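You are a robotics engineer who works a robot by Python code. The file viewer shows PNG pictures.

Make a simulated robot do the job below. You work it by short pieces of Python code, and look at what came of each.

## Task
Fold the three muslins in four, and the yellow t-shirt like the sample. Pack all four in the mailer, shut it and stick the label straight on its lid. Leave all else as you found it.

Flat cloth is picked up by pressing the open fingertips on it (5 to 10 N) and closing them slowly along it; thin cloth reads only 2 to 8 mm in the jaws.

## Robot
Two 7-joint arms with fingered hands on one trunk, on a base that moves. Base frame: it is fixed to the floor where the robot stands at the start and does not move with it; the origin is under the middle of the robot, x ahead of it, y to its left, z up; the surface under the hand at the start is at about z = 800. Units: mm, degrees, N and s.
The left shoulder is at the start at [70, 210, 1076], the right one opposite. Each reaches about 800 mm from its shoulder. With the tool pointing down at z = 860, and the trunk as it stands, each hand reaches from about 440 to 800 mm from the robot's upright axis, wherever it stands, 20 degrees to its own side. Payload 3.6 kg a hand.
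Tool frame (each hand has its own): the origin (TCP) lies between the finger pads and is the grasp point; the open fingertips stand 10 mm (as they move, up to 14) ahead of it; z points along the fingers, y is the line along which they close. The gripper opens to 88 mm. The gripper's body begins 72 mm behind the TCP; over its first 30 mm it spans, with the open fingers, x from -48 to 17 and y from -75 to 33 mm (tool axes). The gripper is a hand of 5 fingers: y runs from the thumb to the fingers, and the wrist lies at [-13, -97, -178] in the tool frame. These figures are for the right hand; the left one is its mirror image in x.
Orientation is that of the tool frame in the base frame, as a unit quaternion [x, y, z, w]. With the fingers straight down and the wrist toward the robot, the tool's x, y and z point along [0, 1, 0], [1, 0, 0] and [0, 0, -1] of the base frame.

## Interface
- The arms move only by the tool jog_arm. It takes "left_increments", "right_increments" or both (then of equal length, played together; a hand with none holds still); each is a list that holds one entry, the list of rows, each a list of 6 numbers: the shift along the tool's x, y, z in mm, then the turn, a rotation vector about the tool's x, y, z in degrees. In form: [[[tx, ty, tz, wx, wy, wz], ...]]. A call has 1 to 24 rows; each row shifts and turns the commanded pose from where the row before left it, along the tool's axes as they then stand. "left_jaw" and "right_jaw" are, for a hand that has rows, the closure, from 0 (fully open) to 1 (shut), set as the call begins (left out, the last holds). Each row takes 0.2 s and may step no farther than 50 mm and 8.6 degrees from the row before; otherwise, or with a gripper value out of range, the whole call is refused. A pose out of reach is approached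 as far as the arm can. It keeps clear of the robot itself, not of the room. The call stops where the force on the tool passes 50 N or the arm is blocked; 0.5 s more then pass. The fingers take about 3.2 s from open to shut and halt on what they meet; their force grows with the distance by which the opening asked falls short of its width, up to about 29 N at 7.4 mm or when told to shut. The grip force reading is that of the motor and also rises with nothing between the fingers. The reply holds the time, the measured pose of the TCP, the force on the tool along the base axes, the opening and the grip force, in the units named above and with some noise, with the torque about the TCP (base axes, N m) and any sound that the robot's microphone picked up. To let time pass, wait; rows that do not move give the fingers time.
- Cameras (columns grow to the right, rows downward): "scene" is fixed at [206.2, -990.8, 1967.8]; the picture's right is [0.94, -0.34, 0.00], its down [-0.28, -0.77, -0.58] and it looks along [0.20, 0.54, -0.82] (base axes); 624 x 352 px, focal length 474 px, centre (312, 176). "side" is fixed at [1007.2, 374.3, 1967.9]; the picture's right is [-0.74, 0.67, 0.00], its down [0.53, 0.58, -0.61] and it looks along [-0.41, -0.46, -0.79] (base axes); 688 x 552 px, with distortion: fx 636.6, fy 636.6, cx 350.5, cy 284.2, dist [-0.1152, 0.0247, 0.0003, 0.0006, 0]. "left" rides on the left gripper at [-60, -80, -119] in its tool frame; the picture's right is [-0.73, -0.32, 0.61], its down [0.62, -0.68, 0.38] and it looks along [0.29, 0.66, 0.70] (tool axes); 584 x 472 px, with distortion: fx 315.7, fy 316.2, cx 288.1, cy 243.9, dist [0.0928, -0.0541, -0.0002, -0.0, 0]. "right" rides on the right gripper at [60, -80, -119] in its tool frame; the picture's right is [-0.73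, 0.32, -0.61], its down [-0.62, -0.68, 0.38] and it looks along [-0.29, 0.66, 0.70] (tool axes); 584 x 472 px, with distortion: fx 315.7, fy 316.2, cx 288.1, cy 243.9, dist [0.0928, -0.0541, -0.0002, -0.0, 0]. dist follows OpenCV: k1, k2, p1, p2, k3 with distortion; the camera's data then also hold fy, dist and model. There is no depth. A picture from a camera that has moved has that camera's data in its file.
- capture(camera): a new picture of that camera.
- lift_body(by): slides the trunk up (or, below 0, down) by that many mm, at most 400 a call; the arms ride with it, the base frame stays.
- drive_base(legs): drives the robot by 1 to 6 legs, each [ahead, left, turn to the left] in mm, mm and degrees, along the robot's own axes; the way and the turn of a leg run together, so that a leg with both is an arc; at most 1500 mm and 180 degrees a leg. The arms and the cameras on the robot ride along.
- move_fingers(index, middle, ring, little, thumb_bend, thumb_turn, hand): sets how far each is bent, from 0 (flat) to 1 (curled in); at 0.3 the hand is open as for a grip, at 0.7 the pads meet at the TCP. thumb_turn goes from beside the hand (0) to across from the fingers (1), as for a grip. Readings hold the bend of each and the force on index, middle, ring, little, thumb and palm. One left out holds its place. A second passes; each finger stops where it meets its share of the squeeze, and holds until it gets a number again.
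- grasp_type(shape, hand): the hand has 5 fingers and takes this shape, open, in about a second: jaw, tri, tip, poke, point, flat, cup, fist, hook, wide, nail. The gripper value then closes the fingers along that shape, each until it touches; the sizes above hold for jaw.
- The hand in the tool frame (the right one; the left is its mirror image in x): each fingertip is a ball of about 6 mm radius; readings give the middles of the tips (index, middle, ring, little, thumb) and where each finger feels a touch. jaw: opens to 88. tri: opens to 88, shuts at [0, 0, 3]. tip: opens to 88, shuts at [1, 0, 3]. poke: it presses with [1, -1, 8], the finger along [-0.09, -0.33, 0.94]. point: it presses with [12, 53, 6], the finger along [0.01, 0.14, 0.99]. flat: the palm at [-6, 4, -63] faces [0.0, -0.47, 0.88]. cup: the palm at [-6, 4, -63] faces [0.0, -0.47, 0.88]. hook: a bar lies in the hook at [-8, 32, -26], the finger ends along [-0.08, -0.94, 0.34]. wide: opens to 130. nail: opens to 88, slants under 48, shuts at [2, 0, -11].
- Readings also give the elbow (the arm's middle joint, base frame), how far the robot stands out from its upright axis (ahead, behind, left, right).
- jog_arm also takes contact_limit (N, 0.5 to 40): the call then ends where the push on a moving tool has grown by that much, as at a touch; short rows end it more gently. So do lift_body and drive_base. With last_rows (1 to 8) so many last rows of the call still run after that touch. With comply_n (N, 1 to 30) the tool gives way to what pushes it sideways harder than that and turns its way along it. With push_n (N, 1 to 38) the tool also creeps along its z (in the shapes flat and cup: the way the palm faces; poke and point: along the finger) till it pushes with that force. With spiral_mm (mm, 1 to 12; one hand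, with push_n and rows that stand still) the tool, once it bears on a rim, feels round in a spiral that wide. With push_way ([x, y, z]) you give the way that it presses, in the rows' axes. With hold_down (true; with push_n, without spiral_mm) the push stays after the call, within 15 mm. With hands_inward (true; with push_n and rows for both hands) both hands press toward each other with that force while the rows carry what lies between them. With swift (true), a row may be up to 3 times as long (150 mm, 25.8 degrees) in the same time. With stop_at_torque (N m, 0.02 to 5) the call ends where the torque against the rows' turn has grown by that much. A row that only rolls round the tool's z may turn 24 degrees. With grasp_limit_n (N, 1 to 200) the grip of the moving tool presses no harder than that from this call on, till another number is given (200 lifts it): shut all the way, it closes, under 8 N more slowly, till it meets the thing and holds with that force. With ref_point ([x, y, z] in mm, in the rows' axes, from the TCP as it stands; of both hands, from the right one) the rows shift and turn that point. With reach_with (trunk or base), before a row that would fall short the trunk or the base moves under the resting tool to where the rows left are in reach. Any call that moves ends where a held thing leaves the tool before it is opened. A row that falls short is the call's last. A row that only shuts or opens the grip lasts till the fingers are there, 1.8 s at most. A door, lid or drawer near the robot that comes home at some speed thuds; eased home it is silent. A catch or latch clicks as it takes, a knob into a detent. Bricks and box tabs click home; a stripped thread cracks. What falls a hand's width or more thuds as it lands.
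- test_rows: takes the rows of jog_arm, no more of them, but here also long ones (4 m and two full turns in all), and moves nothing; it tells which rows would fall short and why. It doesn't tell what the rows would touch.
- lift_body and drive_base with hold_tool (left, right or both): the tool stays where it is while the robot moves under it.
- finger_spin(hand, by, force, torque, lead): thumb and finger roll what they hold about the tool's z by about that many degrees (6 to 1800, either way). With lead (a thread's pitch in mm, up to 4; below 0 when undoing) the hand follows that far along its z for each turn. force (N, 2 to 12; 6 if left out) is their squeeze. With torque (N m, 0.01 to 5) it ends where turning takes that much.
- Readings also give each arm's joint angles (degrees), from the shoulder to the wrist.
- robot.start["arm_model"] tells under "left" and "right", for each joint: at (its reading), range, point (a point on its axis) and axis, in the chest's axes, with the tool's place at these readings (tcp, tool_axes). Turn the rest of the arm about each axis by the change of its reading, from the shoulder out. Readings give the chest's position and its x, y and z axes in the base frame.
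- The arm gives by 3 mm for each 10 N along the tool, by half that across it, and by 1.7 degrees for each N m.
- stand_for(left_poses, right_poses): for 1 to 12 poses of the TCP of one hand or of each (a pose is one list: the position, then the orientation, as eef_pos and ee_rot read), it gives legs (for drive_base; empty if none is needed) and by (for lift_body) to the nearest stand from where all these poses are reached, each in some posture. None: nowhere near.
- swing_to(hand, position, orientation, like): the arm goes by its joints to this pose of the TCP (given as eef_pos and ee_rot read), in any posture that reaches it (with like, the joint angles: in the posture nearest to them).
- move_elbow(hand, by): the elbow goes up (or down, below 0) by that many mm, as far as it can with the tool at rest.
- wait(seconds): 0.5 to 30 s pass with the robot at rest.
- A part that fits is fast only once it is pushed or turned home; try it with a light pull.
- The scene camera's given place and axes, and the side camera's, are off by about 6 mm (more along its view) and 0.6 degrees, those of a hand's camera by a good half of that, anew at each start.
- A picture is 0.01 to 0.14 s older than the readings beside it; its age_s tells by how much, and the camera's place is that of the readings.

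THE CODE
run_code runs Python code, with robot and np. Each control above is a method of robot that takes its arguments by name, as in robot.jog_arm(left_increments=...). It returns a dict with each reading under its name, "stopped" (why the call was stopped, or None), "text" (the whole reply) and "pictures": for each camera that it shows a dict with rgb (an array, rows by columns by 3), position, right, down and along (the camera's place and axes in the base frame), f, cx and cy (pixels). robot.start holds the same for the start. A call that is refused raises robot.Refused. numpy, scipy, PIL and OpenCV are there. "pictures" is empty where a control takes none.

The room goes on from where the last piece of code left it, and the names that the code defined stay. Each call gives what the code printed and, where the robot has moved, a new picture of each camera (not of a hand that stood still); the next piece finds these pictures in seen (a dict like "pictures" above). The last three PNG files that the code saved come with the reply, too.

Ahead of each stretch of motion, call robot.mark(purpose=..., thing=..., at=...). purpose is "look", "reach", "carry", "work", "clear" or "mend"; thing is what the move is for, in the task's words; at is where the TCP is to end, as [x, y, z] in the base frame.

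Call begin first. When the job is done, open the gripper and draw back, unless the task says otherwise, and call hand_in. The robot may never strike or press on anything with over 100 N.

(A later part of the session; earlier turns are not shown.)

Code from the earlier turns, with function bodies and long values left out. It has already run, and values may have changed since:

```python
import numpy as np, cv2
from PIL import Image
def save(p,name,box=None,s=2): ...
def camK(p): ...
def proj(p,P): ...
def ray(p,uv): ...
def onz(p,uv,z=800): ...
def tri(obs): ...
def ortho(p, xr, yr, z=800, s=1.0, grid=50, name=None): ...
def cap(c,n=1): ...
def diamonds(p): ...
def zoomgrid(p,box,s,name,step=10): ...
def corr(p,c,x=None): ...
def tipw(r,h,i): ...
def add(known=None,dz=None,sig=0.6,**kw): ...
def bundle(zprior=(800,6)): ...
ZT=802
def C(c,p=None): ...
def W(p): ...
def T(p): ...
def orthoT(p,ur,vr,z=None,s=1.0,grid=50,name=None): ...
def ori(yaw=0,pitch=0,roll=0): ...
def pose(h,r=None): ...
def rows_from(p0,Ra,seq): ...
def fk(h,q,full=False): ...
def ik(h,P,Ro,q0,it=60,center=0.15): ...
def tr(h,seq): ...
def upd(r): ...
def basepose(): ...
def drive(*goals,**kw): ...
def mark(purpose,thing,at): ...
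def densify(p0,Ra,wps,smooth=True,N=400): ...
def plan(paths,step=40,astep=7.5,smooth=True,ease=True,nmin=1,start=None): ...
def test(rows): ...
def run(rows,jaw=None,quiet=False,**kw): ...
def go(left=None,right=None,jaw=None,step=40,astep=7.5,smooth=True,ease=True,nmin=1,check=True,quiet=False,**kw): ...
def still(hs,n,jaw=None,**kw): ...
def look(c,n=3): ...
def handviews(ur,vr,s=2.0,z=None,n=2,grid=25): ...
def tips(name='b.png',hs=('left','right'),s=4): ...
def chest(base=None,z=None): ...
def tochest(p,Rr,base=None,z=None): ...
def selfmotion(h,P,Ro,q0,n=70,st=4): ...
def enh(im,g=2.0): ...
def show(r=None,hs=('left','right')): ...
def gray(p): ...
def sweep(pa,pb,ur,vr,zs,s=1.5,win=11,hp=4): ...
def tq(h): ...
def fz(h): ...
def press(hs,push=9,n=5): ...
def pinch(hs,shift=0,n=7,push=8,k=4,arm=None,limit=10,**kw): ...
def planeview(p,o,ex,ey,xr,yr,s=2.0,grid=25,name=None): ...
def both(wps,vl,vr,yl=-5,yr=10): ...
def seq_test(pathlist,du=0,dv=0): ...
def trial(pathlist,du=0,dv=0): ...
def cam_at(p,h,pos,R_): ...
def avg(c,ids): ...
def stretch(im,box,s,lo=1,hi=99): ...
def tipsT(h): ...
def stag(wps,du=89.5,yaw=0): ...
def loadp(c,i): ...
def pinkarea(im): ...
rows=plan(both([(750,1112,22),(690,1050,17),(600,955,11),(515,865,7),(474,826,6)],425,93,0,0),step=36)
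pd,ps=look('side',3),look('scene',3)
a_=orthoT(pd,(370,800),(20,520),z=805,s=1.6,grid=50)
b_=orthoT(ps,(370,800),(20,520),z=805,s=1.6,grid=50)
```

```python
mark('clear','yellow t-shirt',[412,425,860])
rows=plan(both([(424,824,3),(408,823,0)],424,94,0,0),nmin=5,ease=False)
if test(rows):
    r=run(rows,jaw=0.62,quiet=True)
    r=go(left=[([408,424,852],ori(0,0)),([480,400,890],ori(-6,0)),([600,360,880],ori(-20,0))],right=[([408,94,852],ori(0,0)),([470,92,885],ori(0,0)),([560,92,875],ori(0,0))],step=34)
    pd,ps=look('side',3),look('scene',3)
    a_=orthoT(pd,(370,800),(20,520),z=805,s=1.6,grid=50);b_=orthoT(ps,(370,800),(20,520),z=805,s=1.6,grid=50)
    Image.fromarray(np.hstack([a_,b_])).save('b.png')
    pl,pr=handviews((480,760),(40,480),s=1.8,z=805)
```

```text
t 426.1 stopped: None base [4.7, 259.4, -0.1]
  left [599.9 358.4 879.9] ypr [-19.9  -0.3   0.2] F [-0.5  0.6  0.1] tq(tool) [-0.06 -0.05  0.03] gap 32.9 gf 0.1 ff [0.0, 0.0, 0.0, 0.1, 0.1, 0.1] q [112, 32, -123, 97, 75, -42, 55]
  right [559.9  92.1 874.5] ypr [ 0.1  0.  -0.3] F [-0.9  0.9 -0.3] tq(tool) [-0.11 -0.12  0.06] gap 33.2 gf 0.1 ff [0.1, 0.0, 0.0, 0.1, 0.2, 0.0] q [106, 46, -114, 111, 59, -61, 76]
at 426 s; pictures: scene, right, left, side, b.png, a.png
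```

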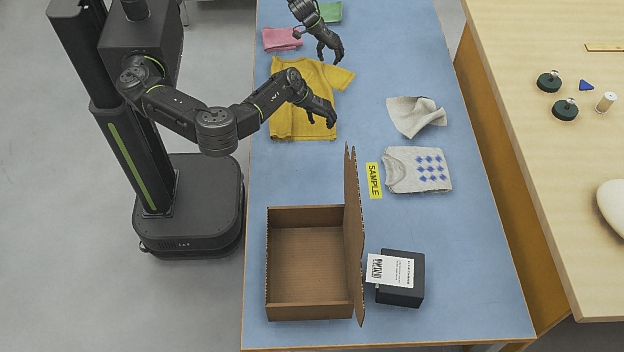

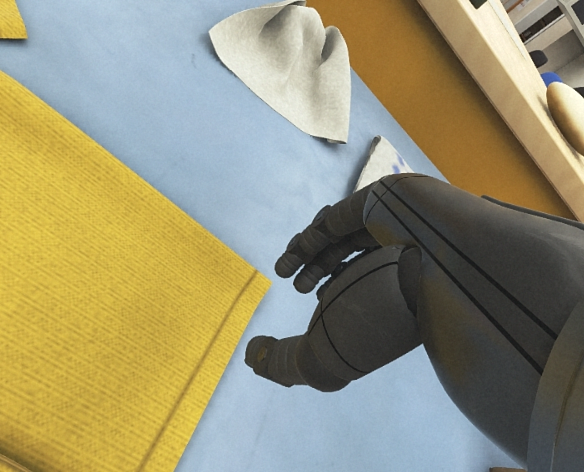

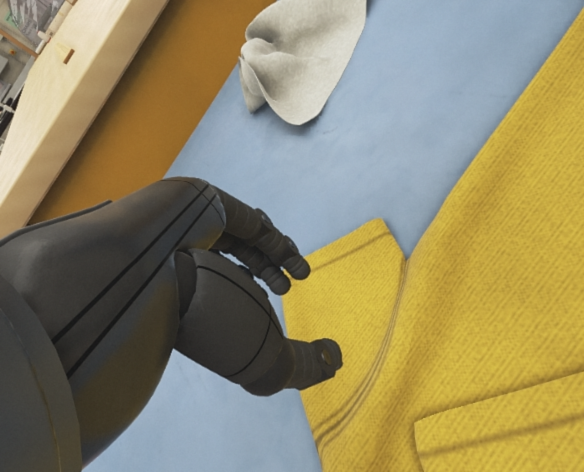

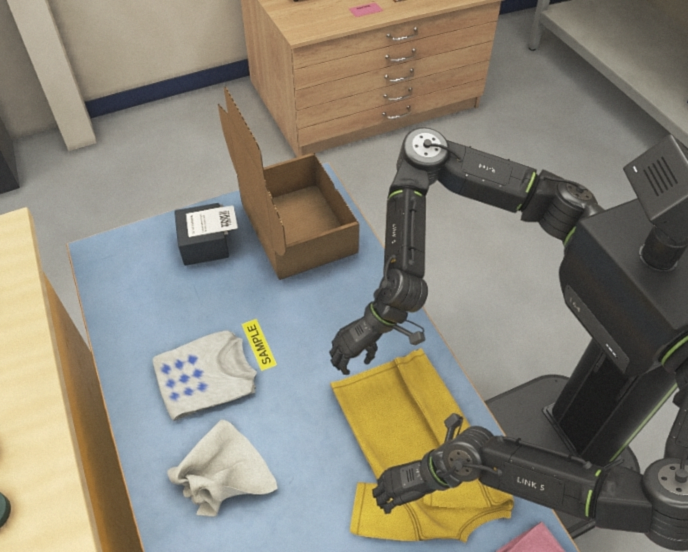

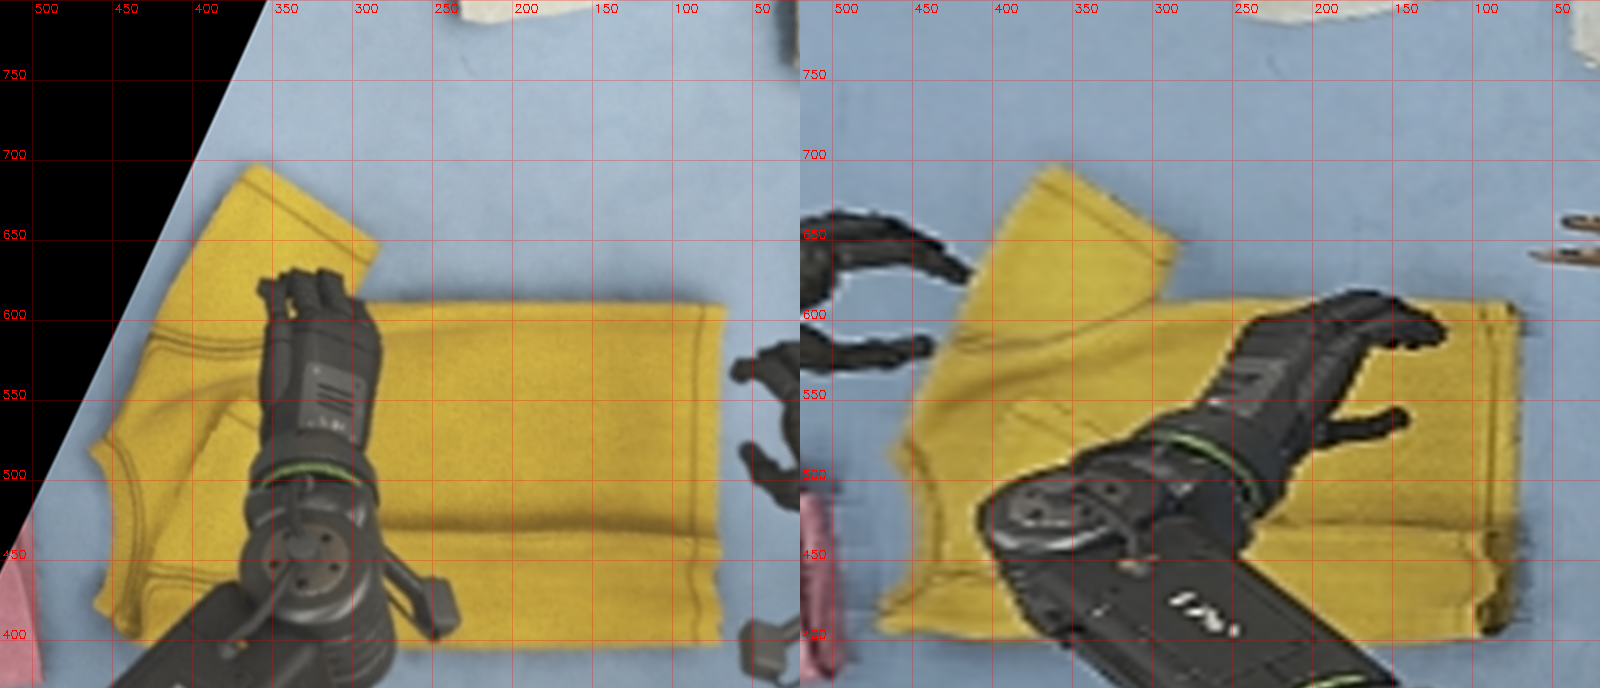

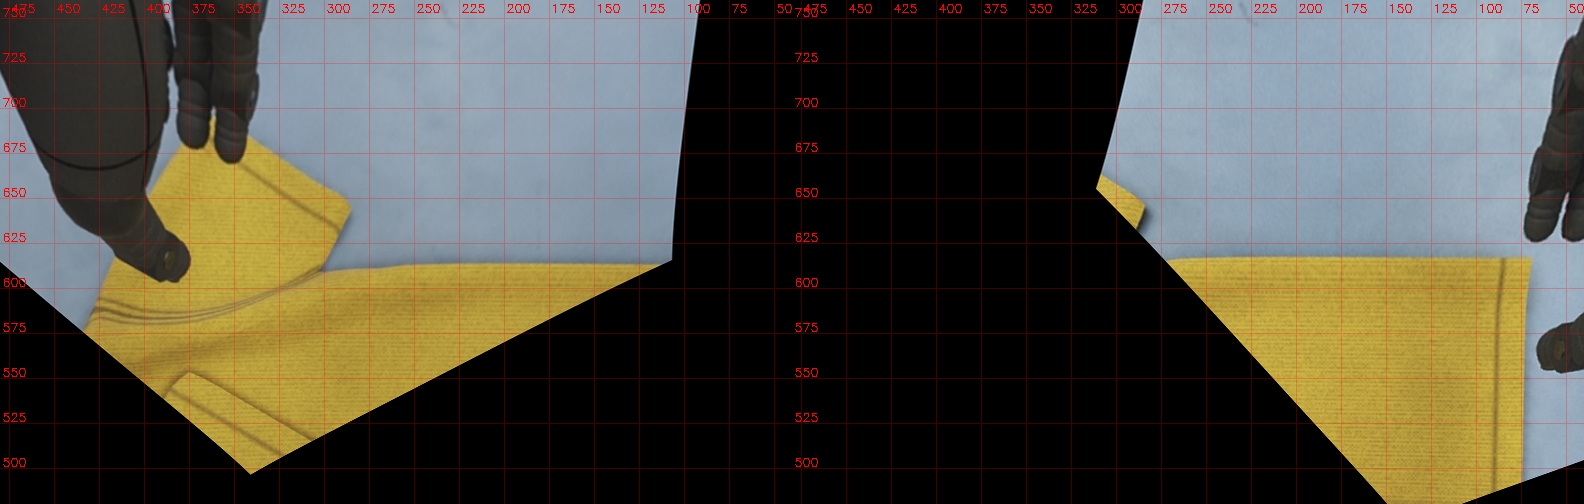

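```python
import inspect
print(pose('left'), pose('right'), basepose())
```

```text
(array([599.87553325, 358.35929541, 879.9       ]), Rotation.from_matrix(array([[ 0.34070073,  0.94016261, -0.00415657],
                            [ 0.94016806, -0.34068357,  0.00432704],
                            [ 0.00265205, -0.0053821 , -0.999982  ]]))) (array([559.89307285,  92.07001125, 874.5       ]), Rotation.from_matrix(array([[-2.06395412e-03,  9.99997489e-01,  8.72483096e-04],
                            [ 9.99982223e-01,  2.06880175e-03, -5.59222261e-03],
                            [-5.59401356e-03,  8.60925495e-04, -9.99983983e-01]]))) (np.float64(4.715867879834111), np.float64(259.392368026008), np.float64(-0.08311588898650868))
at 426 s; pictures: none, as the robot has not moved
```

```python
sc=look('scene',4); sd=look('side',4)
from PIL import Image
a=orthoT(sc,(340,800),(0,520),ZT+2,1.8,50,'a.png')
b=orthoT(sd,(340,800),(0,520),ZT+2,1.8,50,'b.png')
save(sc,'c.png',None,2)
```

```text
at 426 s; pictures: a.png, b.png, c.png
```

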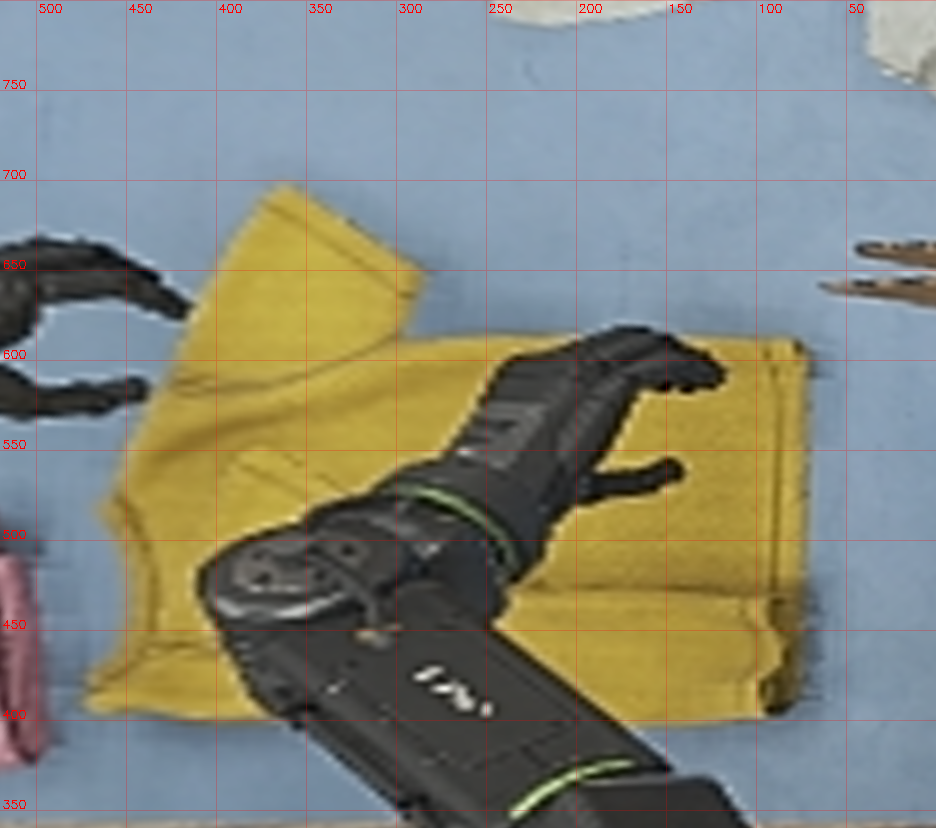

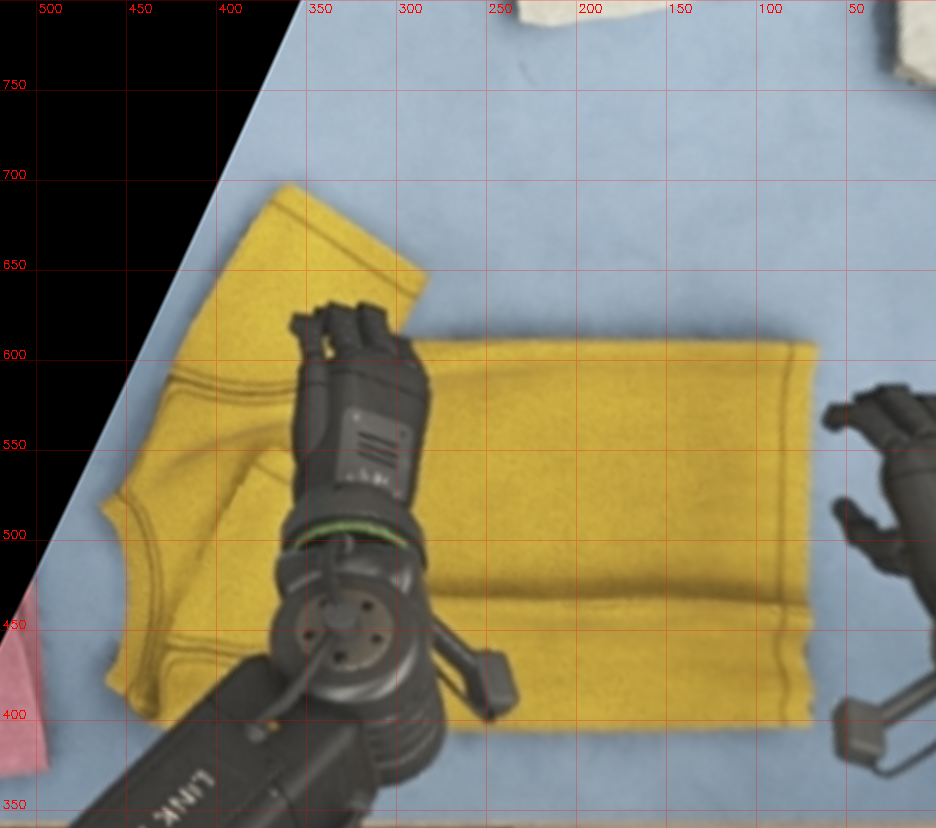

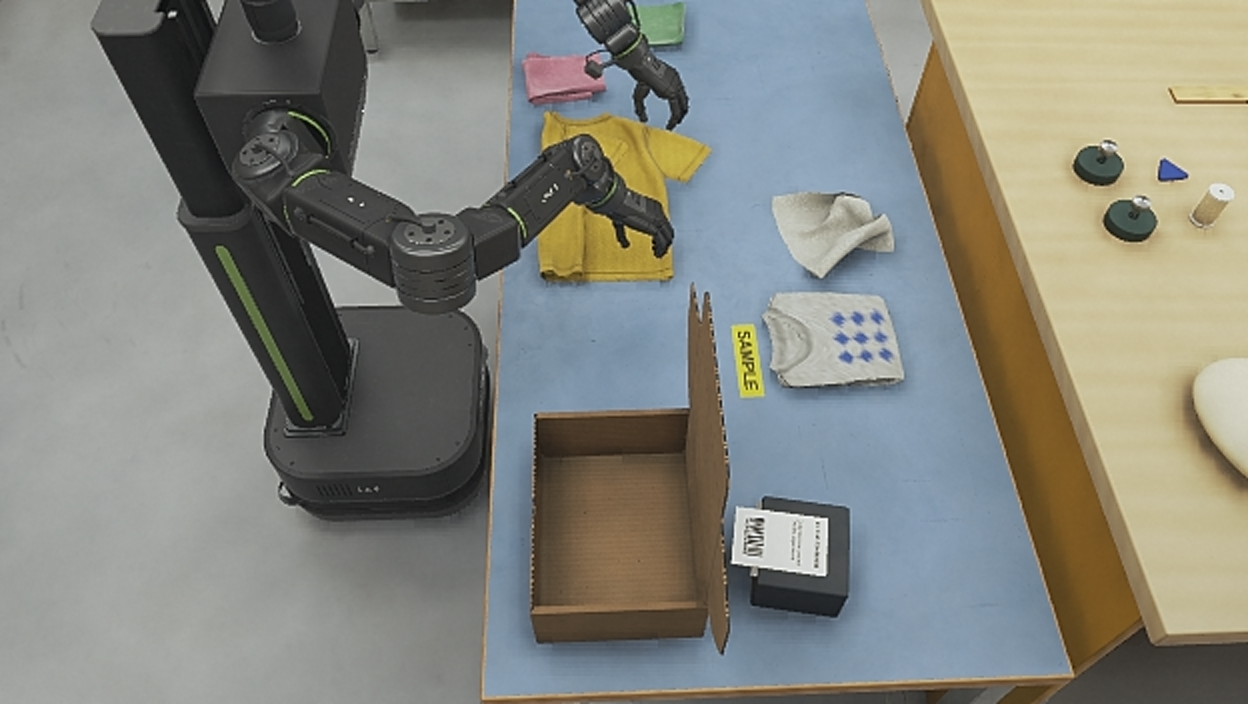

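```python
L=look('left',2); Rr=look('right',2)
save(L,'b.png',None,1.6); save(Rr,'c.png',None,1.6)
handviews((380,740),(30,490),1.6)
```

```text
at 426 s; pictures: b.png, c.png, a.png
```

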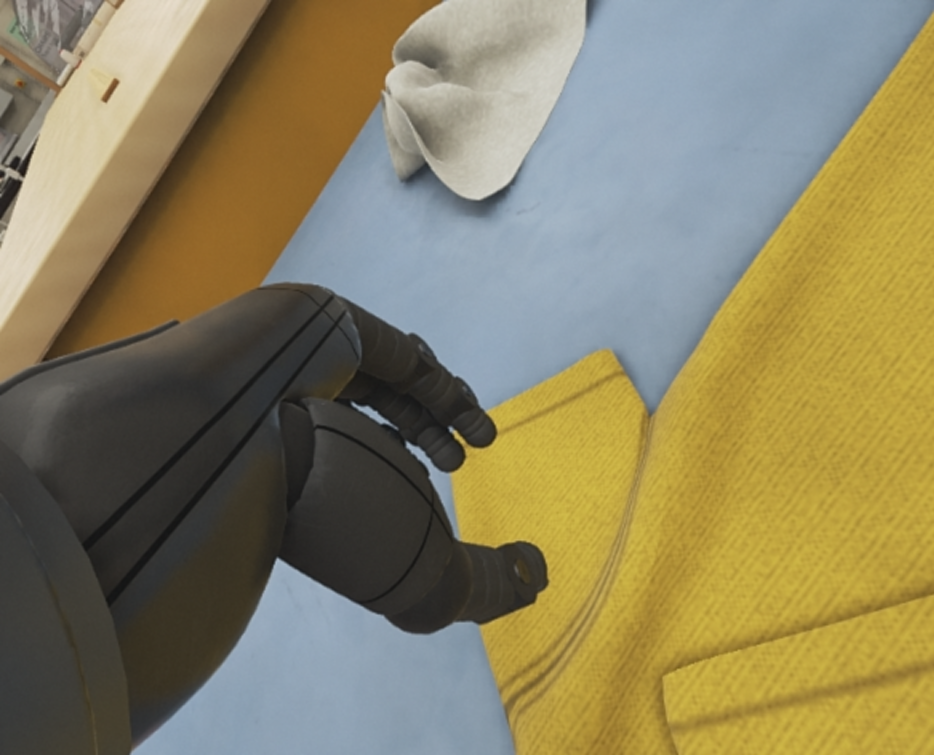

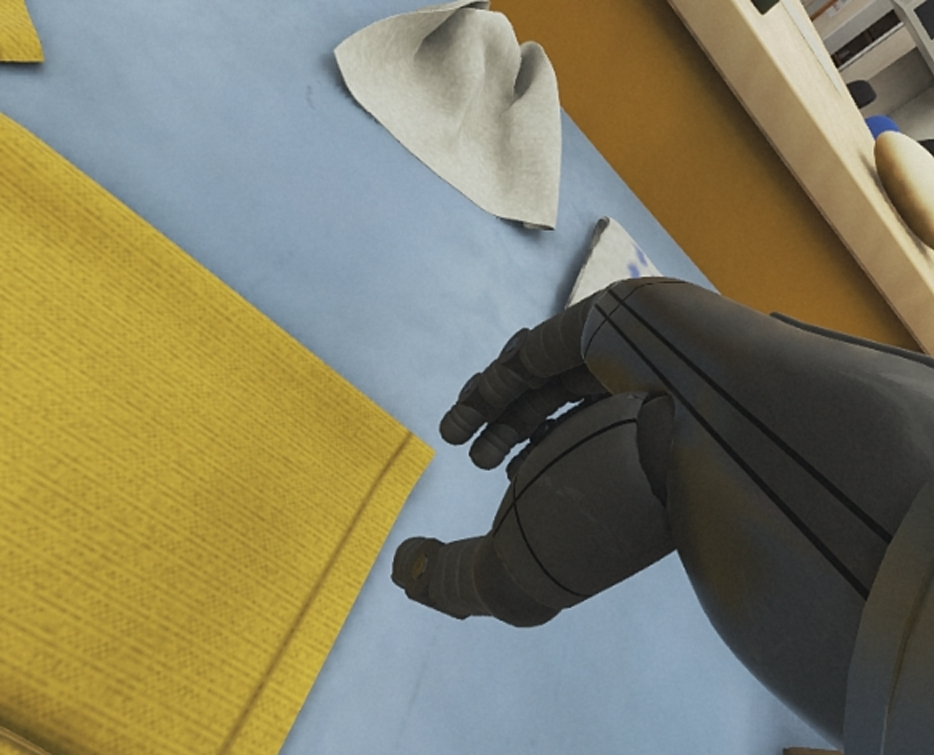

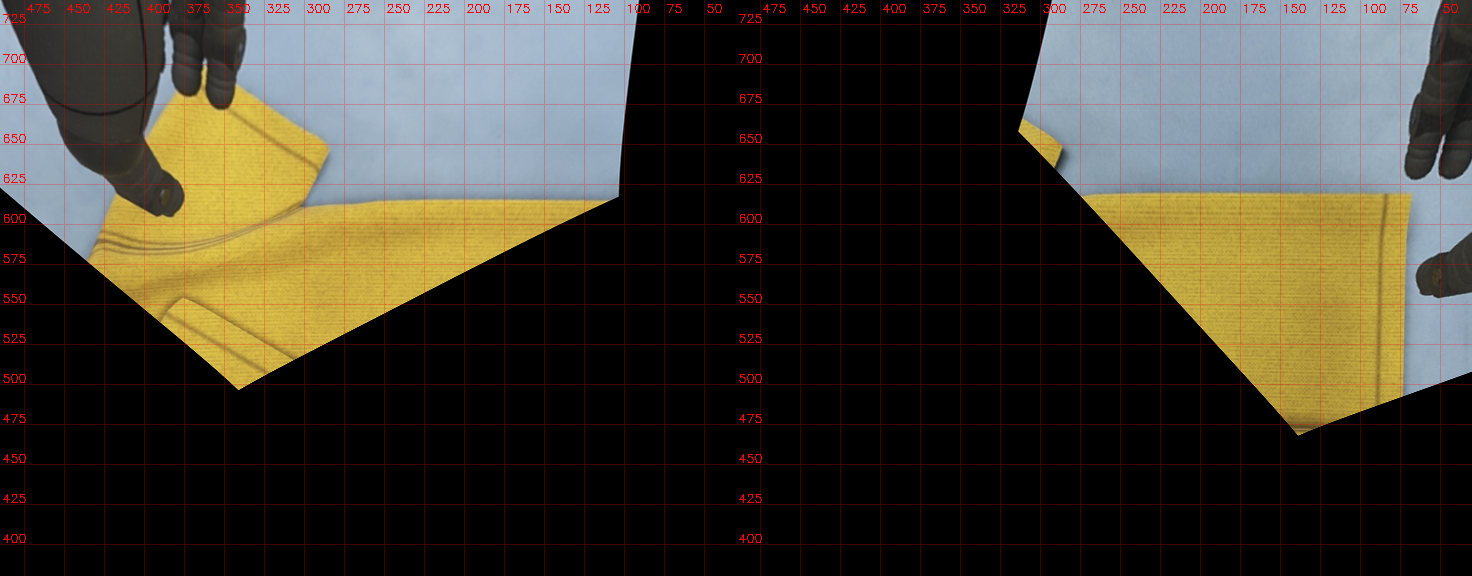

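```python
import dis
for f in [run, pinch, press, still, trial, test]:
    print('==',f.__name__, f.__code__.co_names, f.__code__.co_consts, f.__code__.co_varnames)
dis.dis(pinch)
```

```text
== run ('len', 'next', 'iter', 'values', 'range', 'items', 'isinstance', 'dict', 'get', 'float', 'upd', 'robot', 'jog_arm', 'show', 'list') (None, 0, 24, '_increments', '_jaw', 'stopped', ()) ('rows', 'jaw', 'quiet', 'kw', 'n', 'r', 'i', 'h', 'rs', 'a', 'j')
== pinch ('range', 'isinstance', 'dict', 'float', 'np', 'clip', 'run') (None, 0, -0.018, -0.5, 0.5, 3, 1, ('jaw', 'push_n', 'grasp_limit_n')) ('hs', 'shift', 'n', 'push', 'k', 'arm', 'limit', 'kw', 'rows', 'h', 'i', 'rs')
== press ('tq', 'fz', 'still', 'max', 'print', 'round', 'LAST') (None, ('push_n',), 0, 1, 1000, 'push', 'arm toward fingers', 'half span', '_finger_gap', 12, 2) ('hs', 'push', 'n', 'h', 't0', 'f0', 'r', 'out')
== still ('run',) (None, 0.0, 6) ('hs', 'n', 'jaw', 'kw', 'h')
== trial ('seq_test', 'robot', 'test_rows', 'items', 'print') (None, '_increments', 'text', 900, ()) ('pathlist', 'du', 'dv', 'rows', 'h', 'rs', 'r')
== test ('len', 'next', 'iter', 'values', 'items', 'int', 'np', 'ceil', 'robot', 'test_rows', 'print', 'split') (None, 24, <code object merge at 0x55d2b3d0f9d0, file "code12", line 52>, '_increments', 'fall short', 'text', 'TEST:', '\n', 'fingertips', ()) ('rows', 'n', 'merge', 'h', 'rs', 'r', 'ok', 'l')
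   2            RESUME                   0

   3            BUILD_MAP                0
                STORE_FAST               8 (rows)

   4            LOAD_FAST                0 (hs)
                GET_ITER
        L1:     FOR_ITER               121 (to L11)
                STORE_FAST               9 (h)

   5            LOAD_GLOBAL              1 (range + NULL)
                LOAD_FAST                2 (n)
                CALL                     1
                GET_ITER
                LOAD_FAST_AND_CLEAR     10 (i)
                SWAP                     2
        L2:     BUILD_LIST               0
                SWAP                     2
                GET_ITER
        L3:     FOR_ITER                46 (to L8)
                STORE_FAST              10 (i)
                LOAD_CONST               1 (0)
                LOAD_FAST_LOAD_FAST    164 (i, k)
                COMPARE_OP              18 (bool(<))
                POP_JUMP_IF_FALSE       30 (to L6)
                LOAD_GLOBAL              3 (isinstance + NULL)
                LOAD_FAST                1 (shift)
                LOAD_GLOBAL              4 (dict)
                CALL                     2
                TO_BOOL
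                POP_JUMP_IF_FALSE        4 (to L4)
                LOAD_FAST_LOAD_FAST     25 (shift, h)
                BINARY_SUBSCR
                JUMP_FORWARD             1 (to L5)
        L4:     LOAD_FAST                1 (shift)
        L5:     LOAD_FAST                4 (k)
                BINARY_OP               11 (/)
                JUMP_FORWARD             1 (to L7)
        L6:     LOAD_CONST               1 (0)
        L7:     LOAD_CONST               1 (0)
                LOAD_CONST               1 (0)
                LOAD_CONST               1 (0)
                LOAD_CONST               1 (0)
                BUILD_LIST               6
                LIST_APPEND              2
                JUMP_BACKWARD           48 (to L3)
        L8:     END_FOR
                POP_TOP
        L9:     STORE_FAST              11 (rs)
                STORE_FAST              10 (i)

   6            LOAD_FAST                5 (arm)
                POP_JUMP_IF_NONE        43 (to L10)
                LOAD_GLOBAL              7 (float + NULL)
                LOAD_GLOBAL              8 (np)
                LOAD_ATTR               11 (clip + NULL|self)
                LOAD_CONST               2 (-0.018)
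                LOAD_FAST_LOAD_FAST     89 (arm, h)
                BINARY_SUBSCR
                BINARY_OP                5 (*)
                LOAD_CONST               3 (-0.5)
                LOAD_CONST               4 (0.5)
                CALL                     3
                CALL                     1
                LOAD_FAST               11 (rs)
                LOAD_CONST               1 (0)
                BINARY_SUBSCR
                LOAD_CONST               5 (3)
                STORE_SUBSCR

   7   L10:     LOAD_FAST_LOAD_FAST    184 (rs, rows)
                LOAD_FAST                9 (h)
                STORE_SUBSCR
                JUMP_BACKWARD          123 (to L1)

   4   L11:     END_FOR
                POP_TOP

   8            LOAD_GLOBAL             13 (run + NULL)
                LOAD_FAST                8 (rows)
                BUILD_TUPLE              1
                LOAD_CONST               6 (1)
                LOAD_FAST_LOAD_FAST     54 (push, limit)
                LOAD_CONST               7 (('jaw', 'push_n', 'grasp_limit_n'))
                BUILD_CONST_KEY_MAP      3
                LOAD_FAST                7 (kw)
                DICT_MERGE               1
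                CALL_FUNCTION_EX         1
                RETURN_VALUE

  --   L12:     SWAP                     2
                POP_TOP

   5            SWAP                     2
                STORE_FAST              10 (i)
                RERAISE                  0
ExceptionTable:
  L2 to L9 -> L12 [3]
at 426 s; pictures: none, as the robot has not moved
```

```python
def foldpath(h,p0,uend,H,yaw0,yaw1,pit1,zend,n=6,vend=None):
    out=[]
    uc=(p0[0]+uend)/2; r=(p0[0]-uend)/2
    vend=p0[1] if vend is None else vend
    for i in range(1,n+1):
        s=i/n; th=np.pi*s
        out.append(([uc+r*np.cos(th), p0[1]+(vend-p0[1])*s, p0[2]+H*np.sin(th)+(zend-p0[2])*s], ori(yaw0+(yaw1-yaw0)*s, pit1*s)))
    return out
gl=[([645,340,850],ori(-30)),([654,335,819],ori(-30))]
gr=[([600,92,850],ori(0)),([610,92,818],ori(0))]
fl=foldpath('left',[644,341,812],480,70,-30,15,12,828,vend=346)
fr=foldpath('right',[598,92,811],521,40,0,0,25,824)
trial([{'left':gl,'right':gr},{'left':fl,'right':fr}])
```

```text
every row is in reach
left fingertips at the last pose, as now bent (base frame): [[586.0, 179.0, 828.0], [587.0, 193.0, 829.0], [587.0, 207.0, 832.0], [587.0, 220.0, 842.0], [540.0, 186.0, 820.0]]
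right fingertips at the last pose, as now bent (base frame): [[547.0, -72.0, 830.0], [542.0, -85.0, 831.0], [538.0, -98.0, 834.0], [531.0, -110.0, 844.0], [506.0, -64.0, 813.0]]
at 426 s; pictures: scene, side
```

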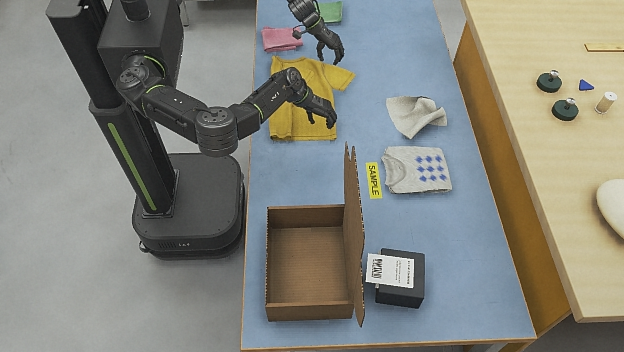

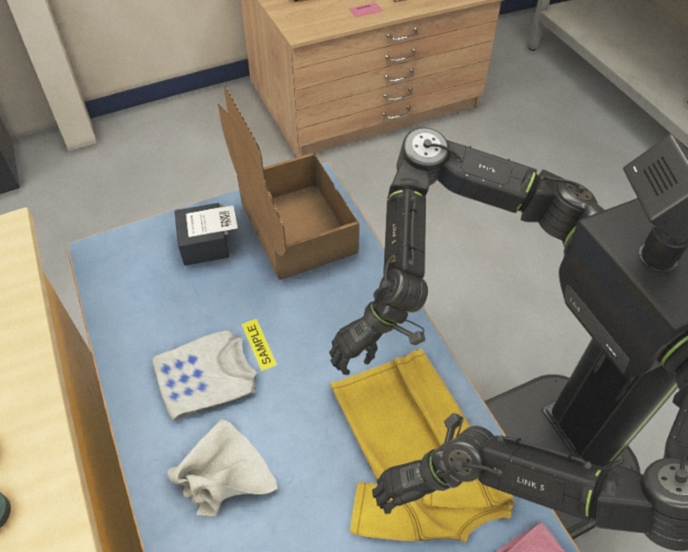

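```python
mark('reach','yellow t-shirt',[610,92,812])
go(left=gl,right=gr,jaw={'left':0.56,'right':0.60},step=25,quiet=True)
a=press(['left','right'],10)
show()
tips()
```

```text
t 429.1 stopped: None base [4.7, 259.4, -0.1]
  left [653.9 334.6 810.5] ypr [-30.1   0.1   0.2] F [ 0.7 -0.1 13.1] tq(tool) [ 0.36  0.07 -0.02] gap 37.8 gf 0.2 ff [0.0, 0.0, 0.1, 0.0, 0.1, 0.0] q [98, 23, -120, 74, 87, -32, 28]
  right [609.2  92.2 811. ] ypr [ 0.1 -0.3  0.4] F [-0.3  0.6  9.7] tq(tool) [ 0.17 -0.1   0.06] gap 35.0 gf 0.1 ff [0.0, 0.1, 0.1, 0.0, 0.0, 0.1] q [96, 40, -114, 95, 56, -53, 73]
left push 12.2 arm toward fingers -28.8 half span 24.9
right push 9.6 arm toward fingers -24.3 half span 23.5
t 429.1 stopped: None base [4.7, 259.4, -0.1]
  left [653.9 334.6 810.5] ypr [-30.1   0.1   0.2] F [ 0.7 -0.1 13.1] tq(tool) [ 0.36  0.07 -0.02] gap 37.8 gf 0.2 ff [0.0, 0.0, 0.1, 0.0, 0.1, 0.0] q [98, 23, -120, 74, 87, -32, 28]
  right [609.2  92.2 811. ] ypr [ 0.1 -0.3  0.4] F [-0.3  0.6  9.7] tq(tool) [ 0.17 -0.1   0.06] gap 35.0 gf 0.1 ff [0.0, 0.1, 0.1, 0.0, 0.0, 0.1] q [96, 40, -114, 95, 56, -53, 73]
at 429 s; pictures: scene, right, left, side, b.png
```

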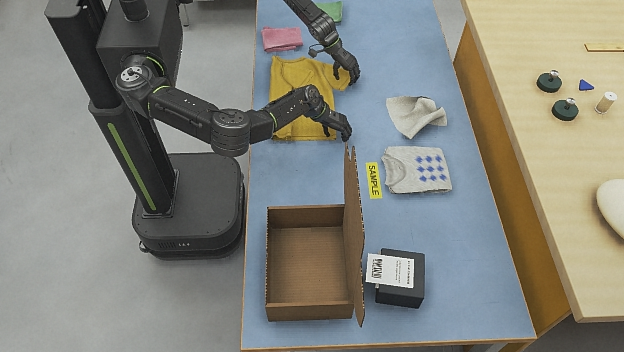

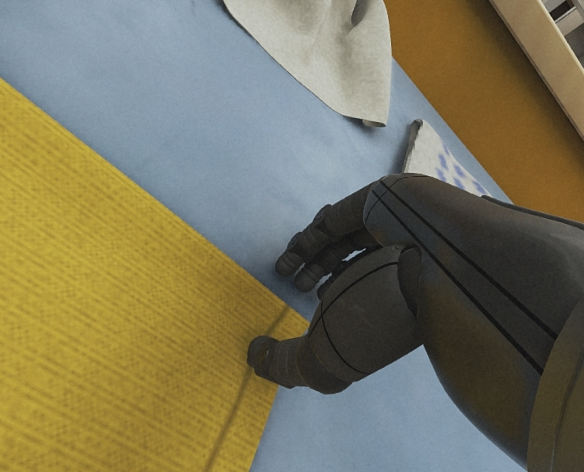

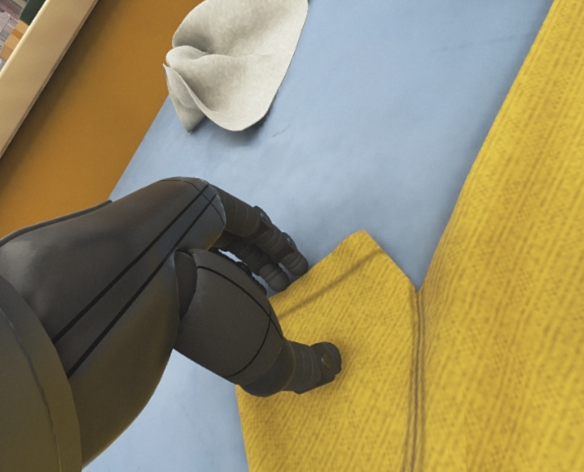

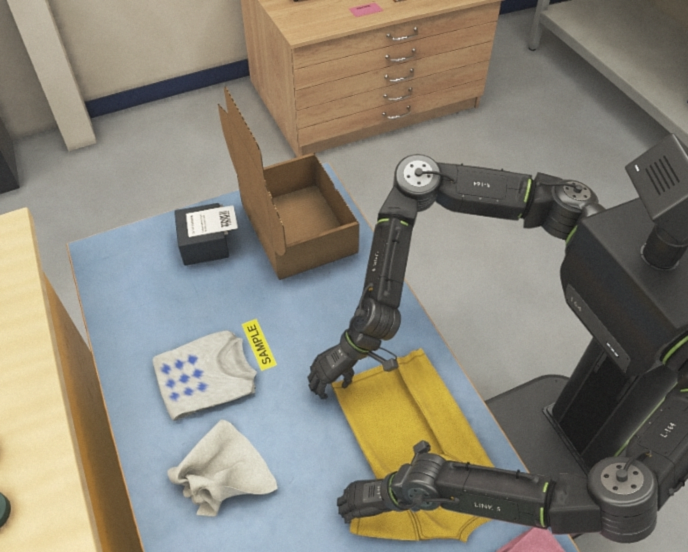

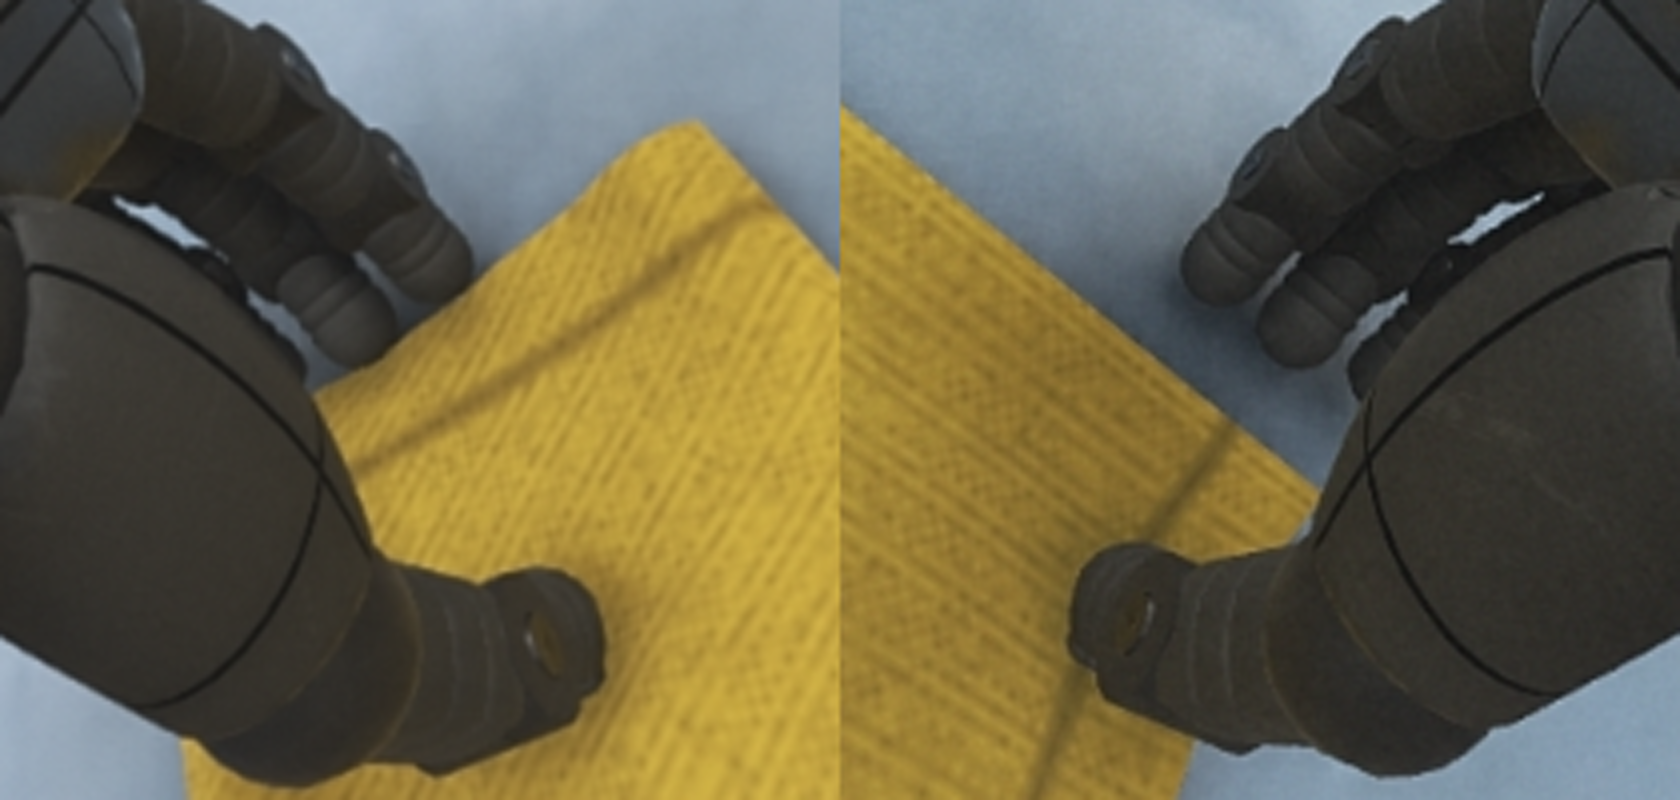

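```python
pinch(['left','right'],shift=-12,push=9,n=10,limit=13,arm=a)
tips()
```

```text
t 431.6 stopped: None base [4.7, 259.4, -0.1]
  left [643.5 341.9 810.7] ypr [-30.1  -0.4  -0.1] F [-1.5  0.7  8.9] tq(tool) [ 0.09  0.02 -0.  ] gap 0.0 gf 13.0 ff [0.1, 0.0, 0.0, 0.1, 0.0, 0.0] q [98, 25, -120, 77, 86, -32, 30]
  right [597.1  93.8 811.8] ypr [ 0.1 -0.3  0.4] F [-2.7  2.8  8.9] tq(tool) [-0.1  -0.05  0.08] gap 0.0 gf 13.3 ff [0.0, 0.0, 0.1, 0.0, 0.0, 0.1] q [96, 41, -113, 98, 54, -54, 74]
at 432 s; pictures: scene, right, left, side, b.png
```

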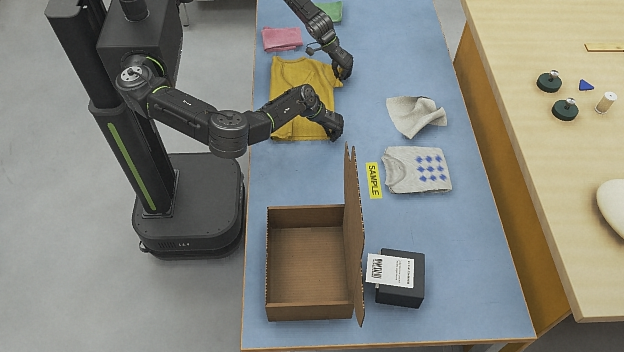

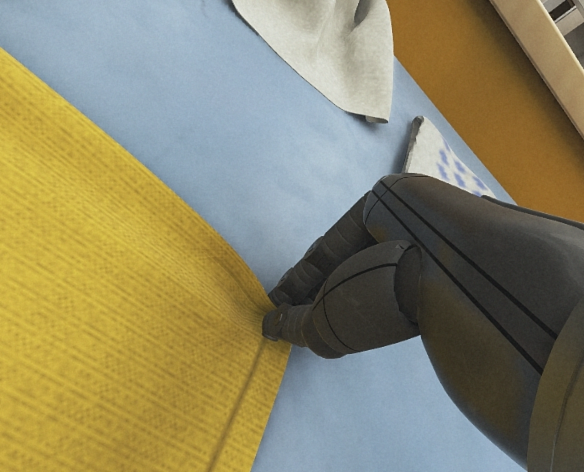

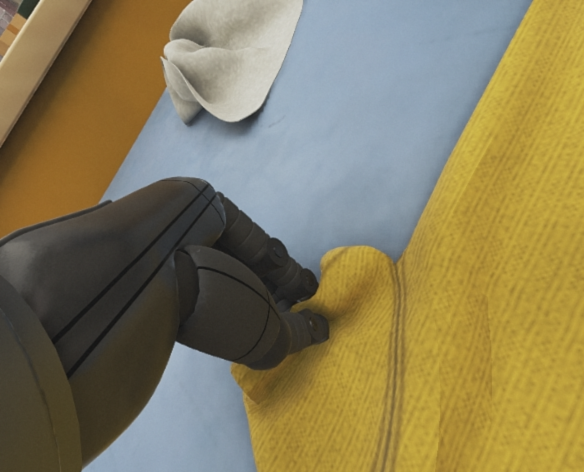

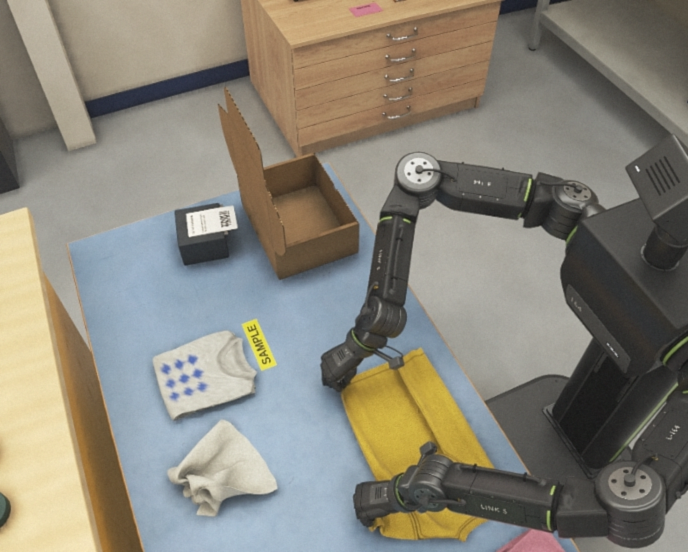

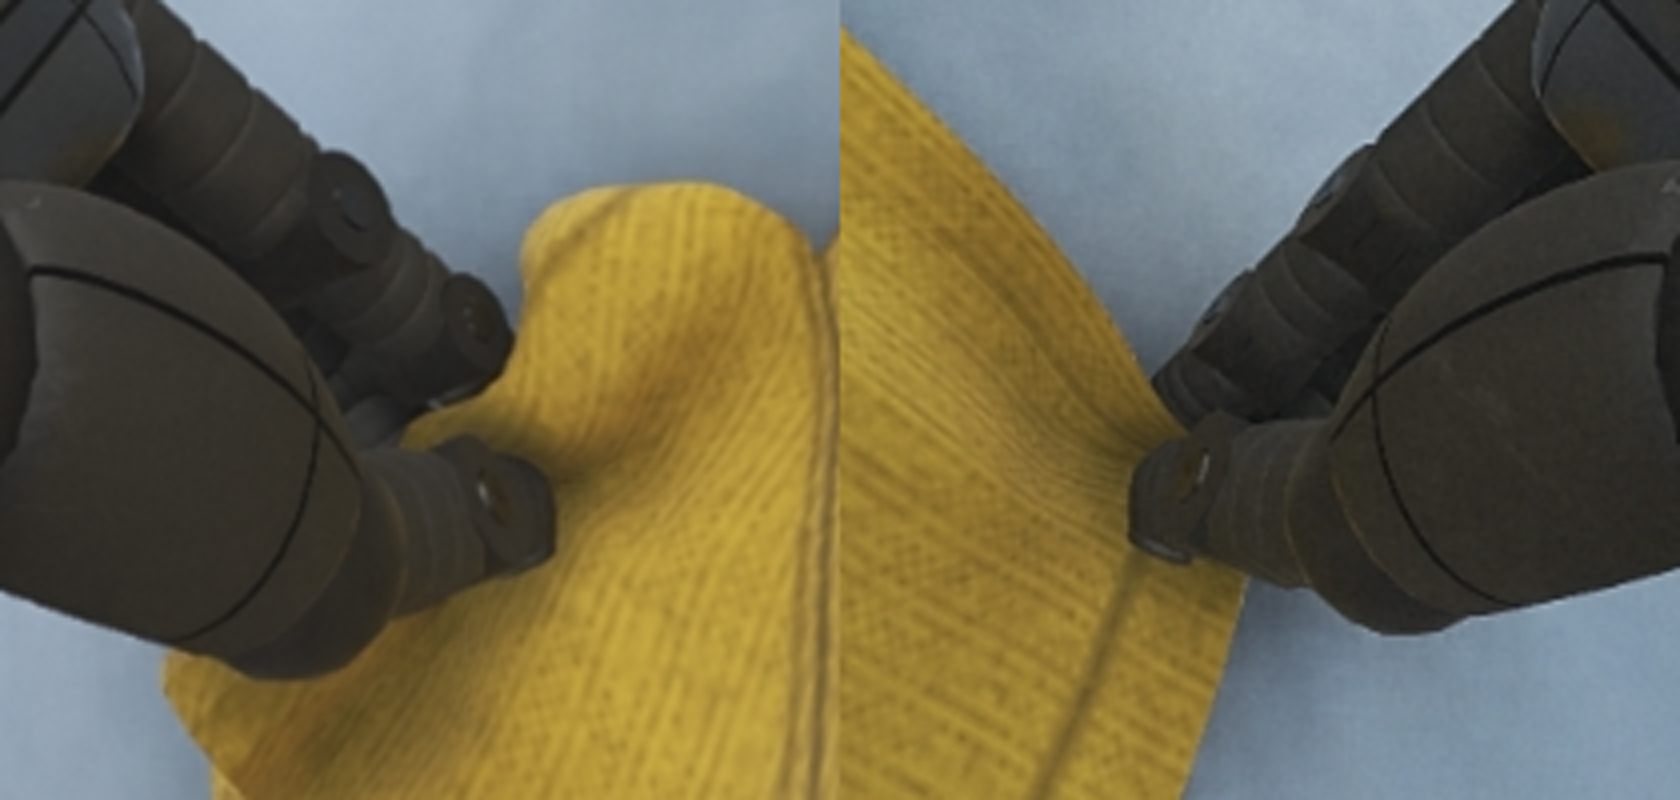

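```python
mark('work','yellow t-shirt',[521,92,824])
fl=foldpath('left',[644,341,812],480,75,-30,15,12,828,vend=348)
fr=foldpath('right',[598,93,812],519,42,0,0,25,824,vend=91)
go(left=fl[:4],right=fr[:4],step=22)
tips()
```

```text
t 435.0 stopped: None base [4.7, 259.4, -0.1]
  left [521.2 345.  883.9] ypr [-0.4  8.2  0.3] F [-0.3 -0.3  0.4] tq(tool) [ 0.    0.04 -0.01] gap 0.0 gf 13.2 ff [0.0, 0.0, 0.0, 0.1, 0.0, 0.0] q [113, 33, -120, 122, 48, -67, 102]
  right [539.7  89.8 852.3] ypr [-0.2 16.3 -0.1] F [-1.  -0.1  0.6] tq(tool) [0.02 0.04 0.01] gap 0.0 gf 12.2 ff [0.0, 0.0, 0.0, 0.0, 0.1, 0.0] q [97, 52, -114, 125, 26, -66, 94]
at 435 s; pictures: scene, right, left, side, b.png
```

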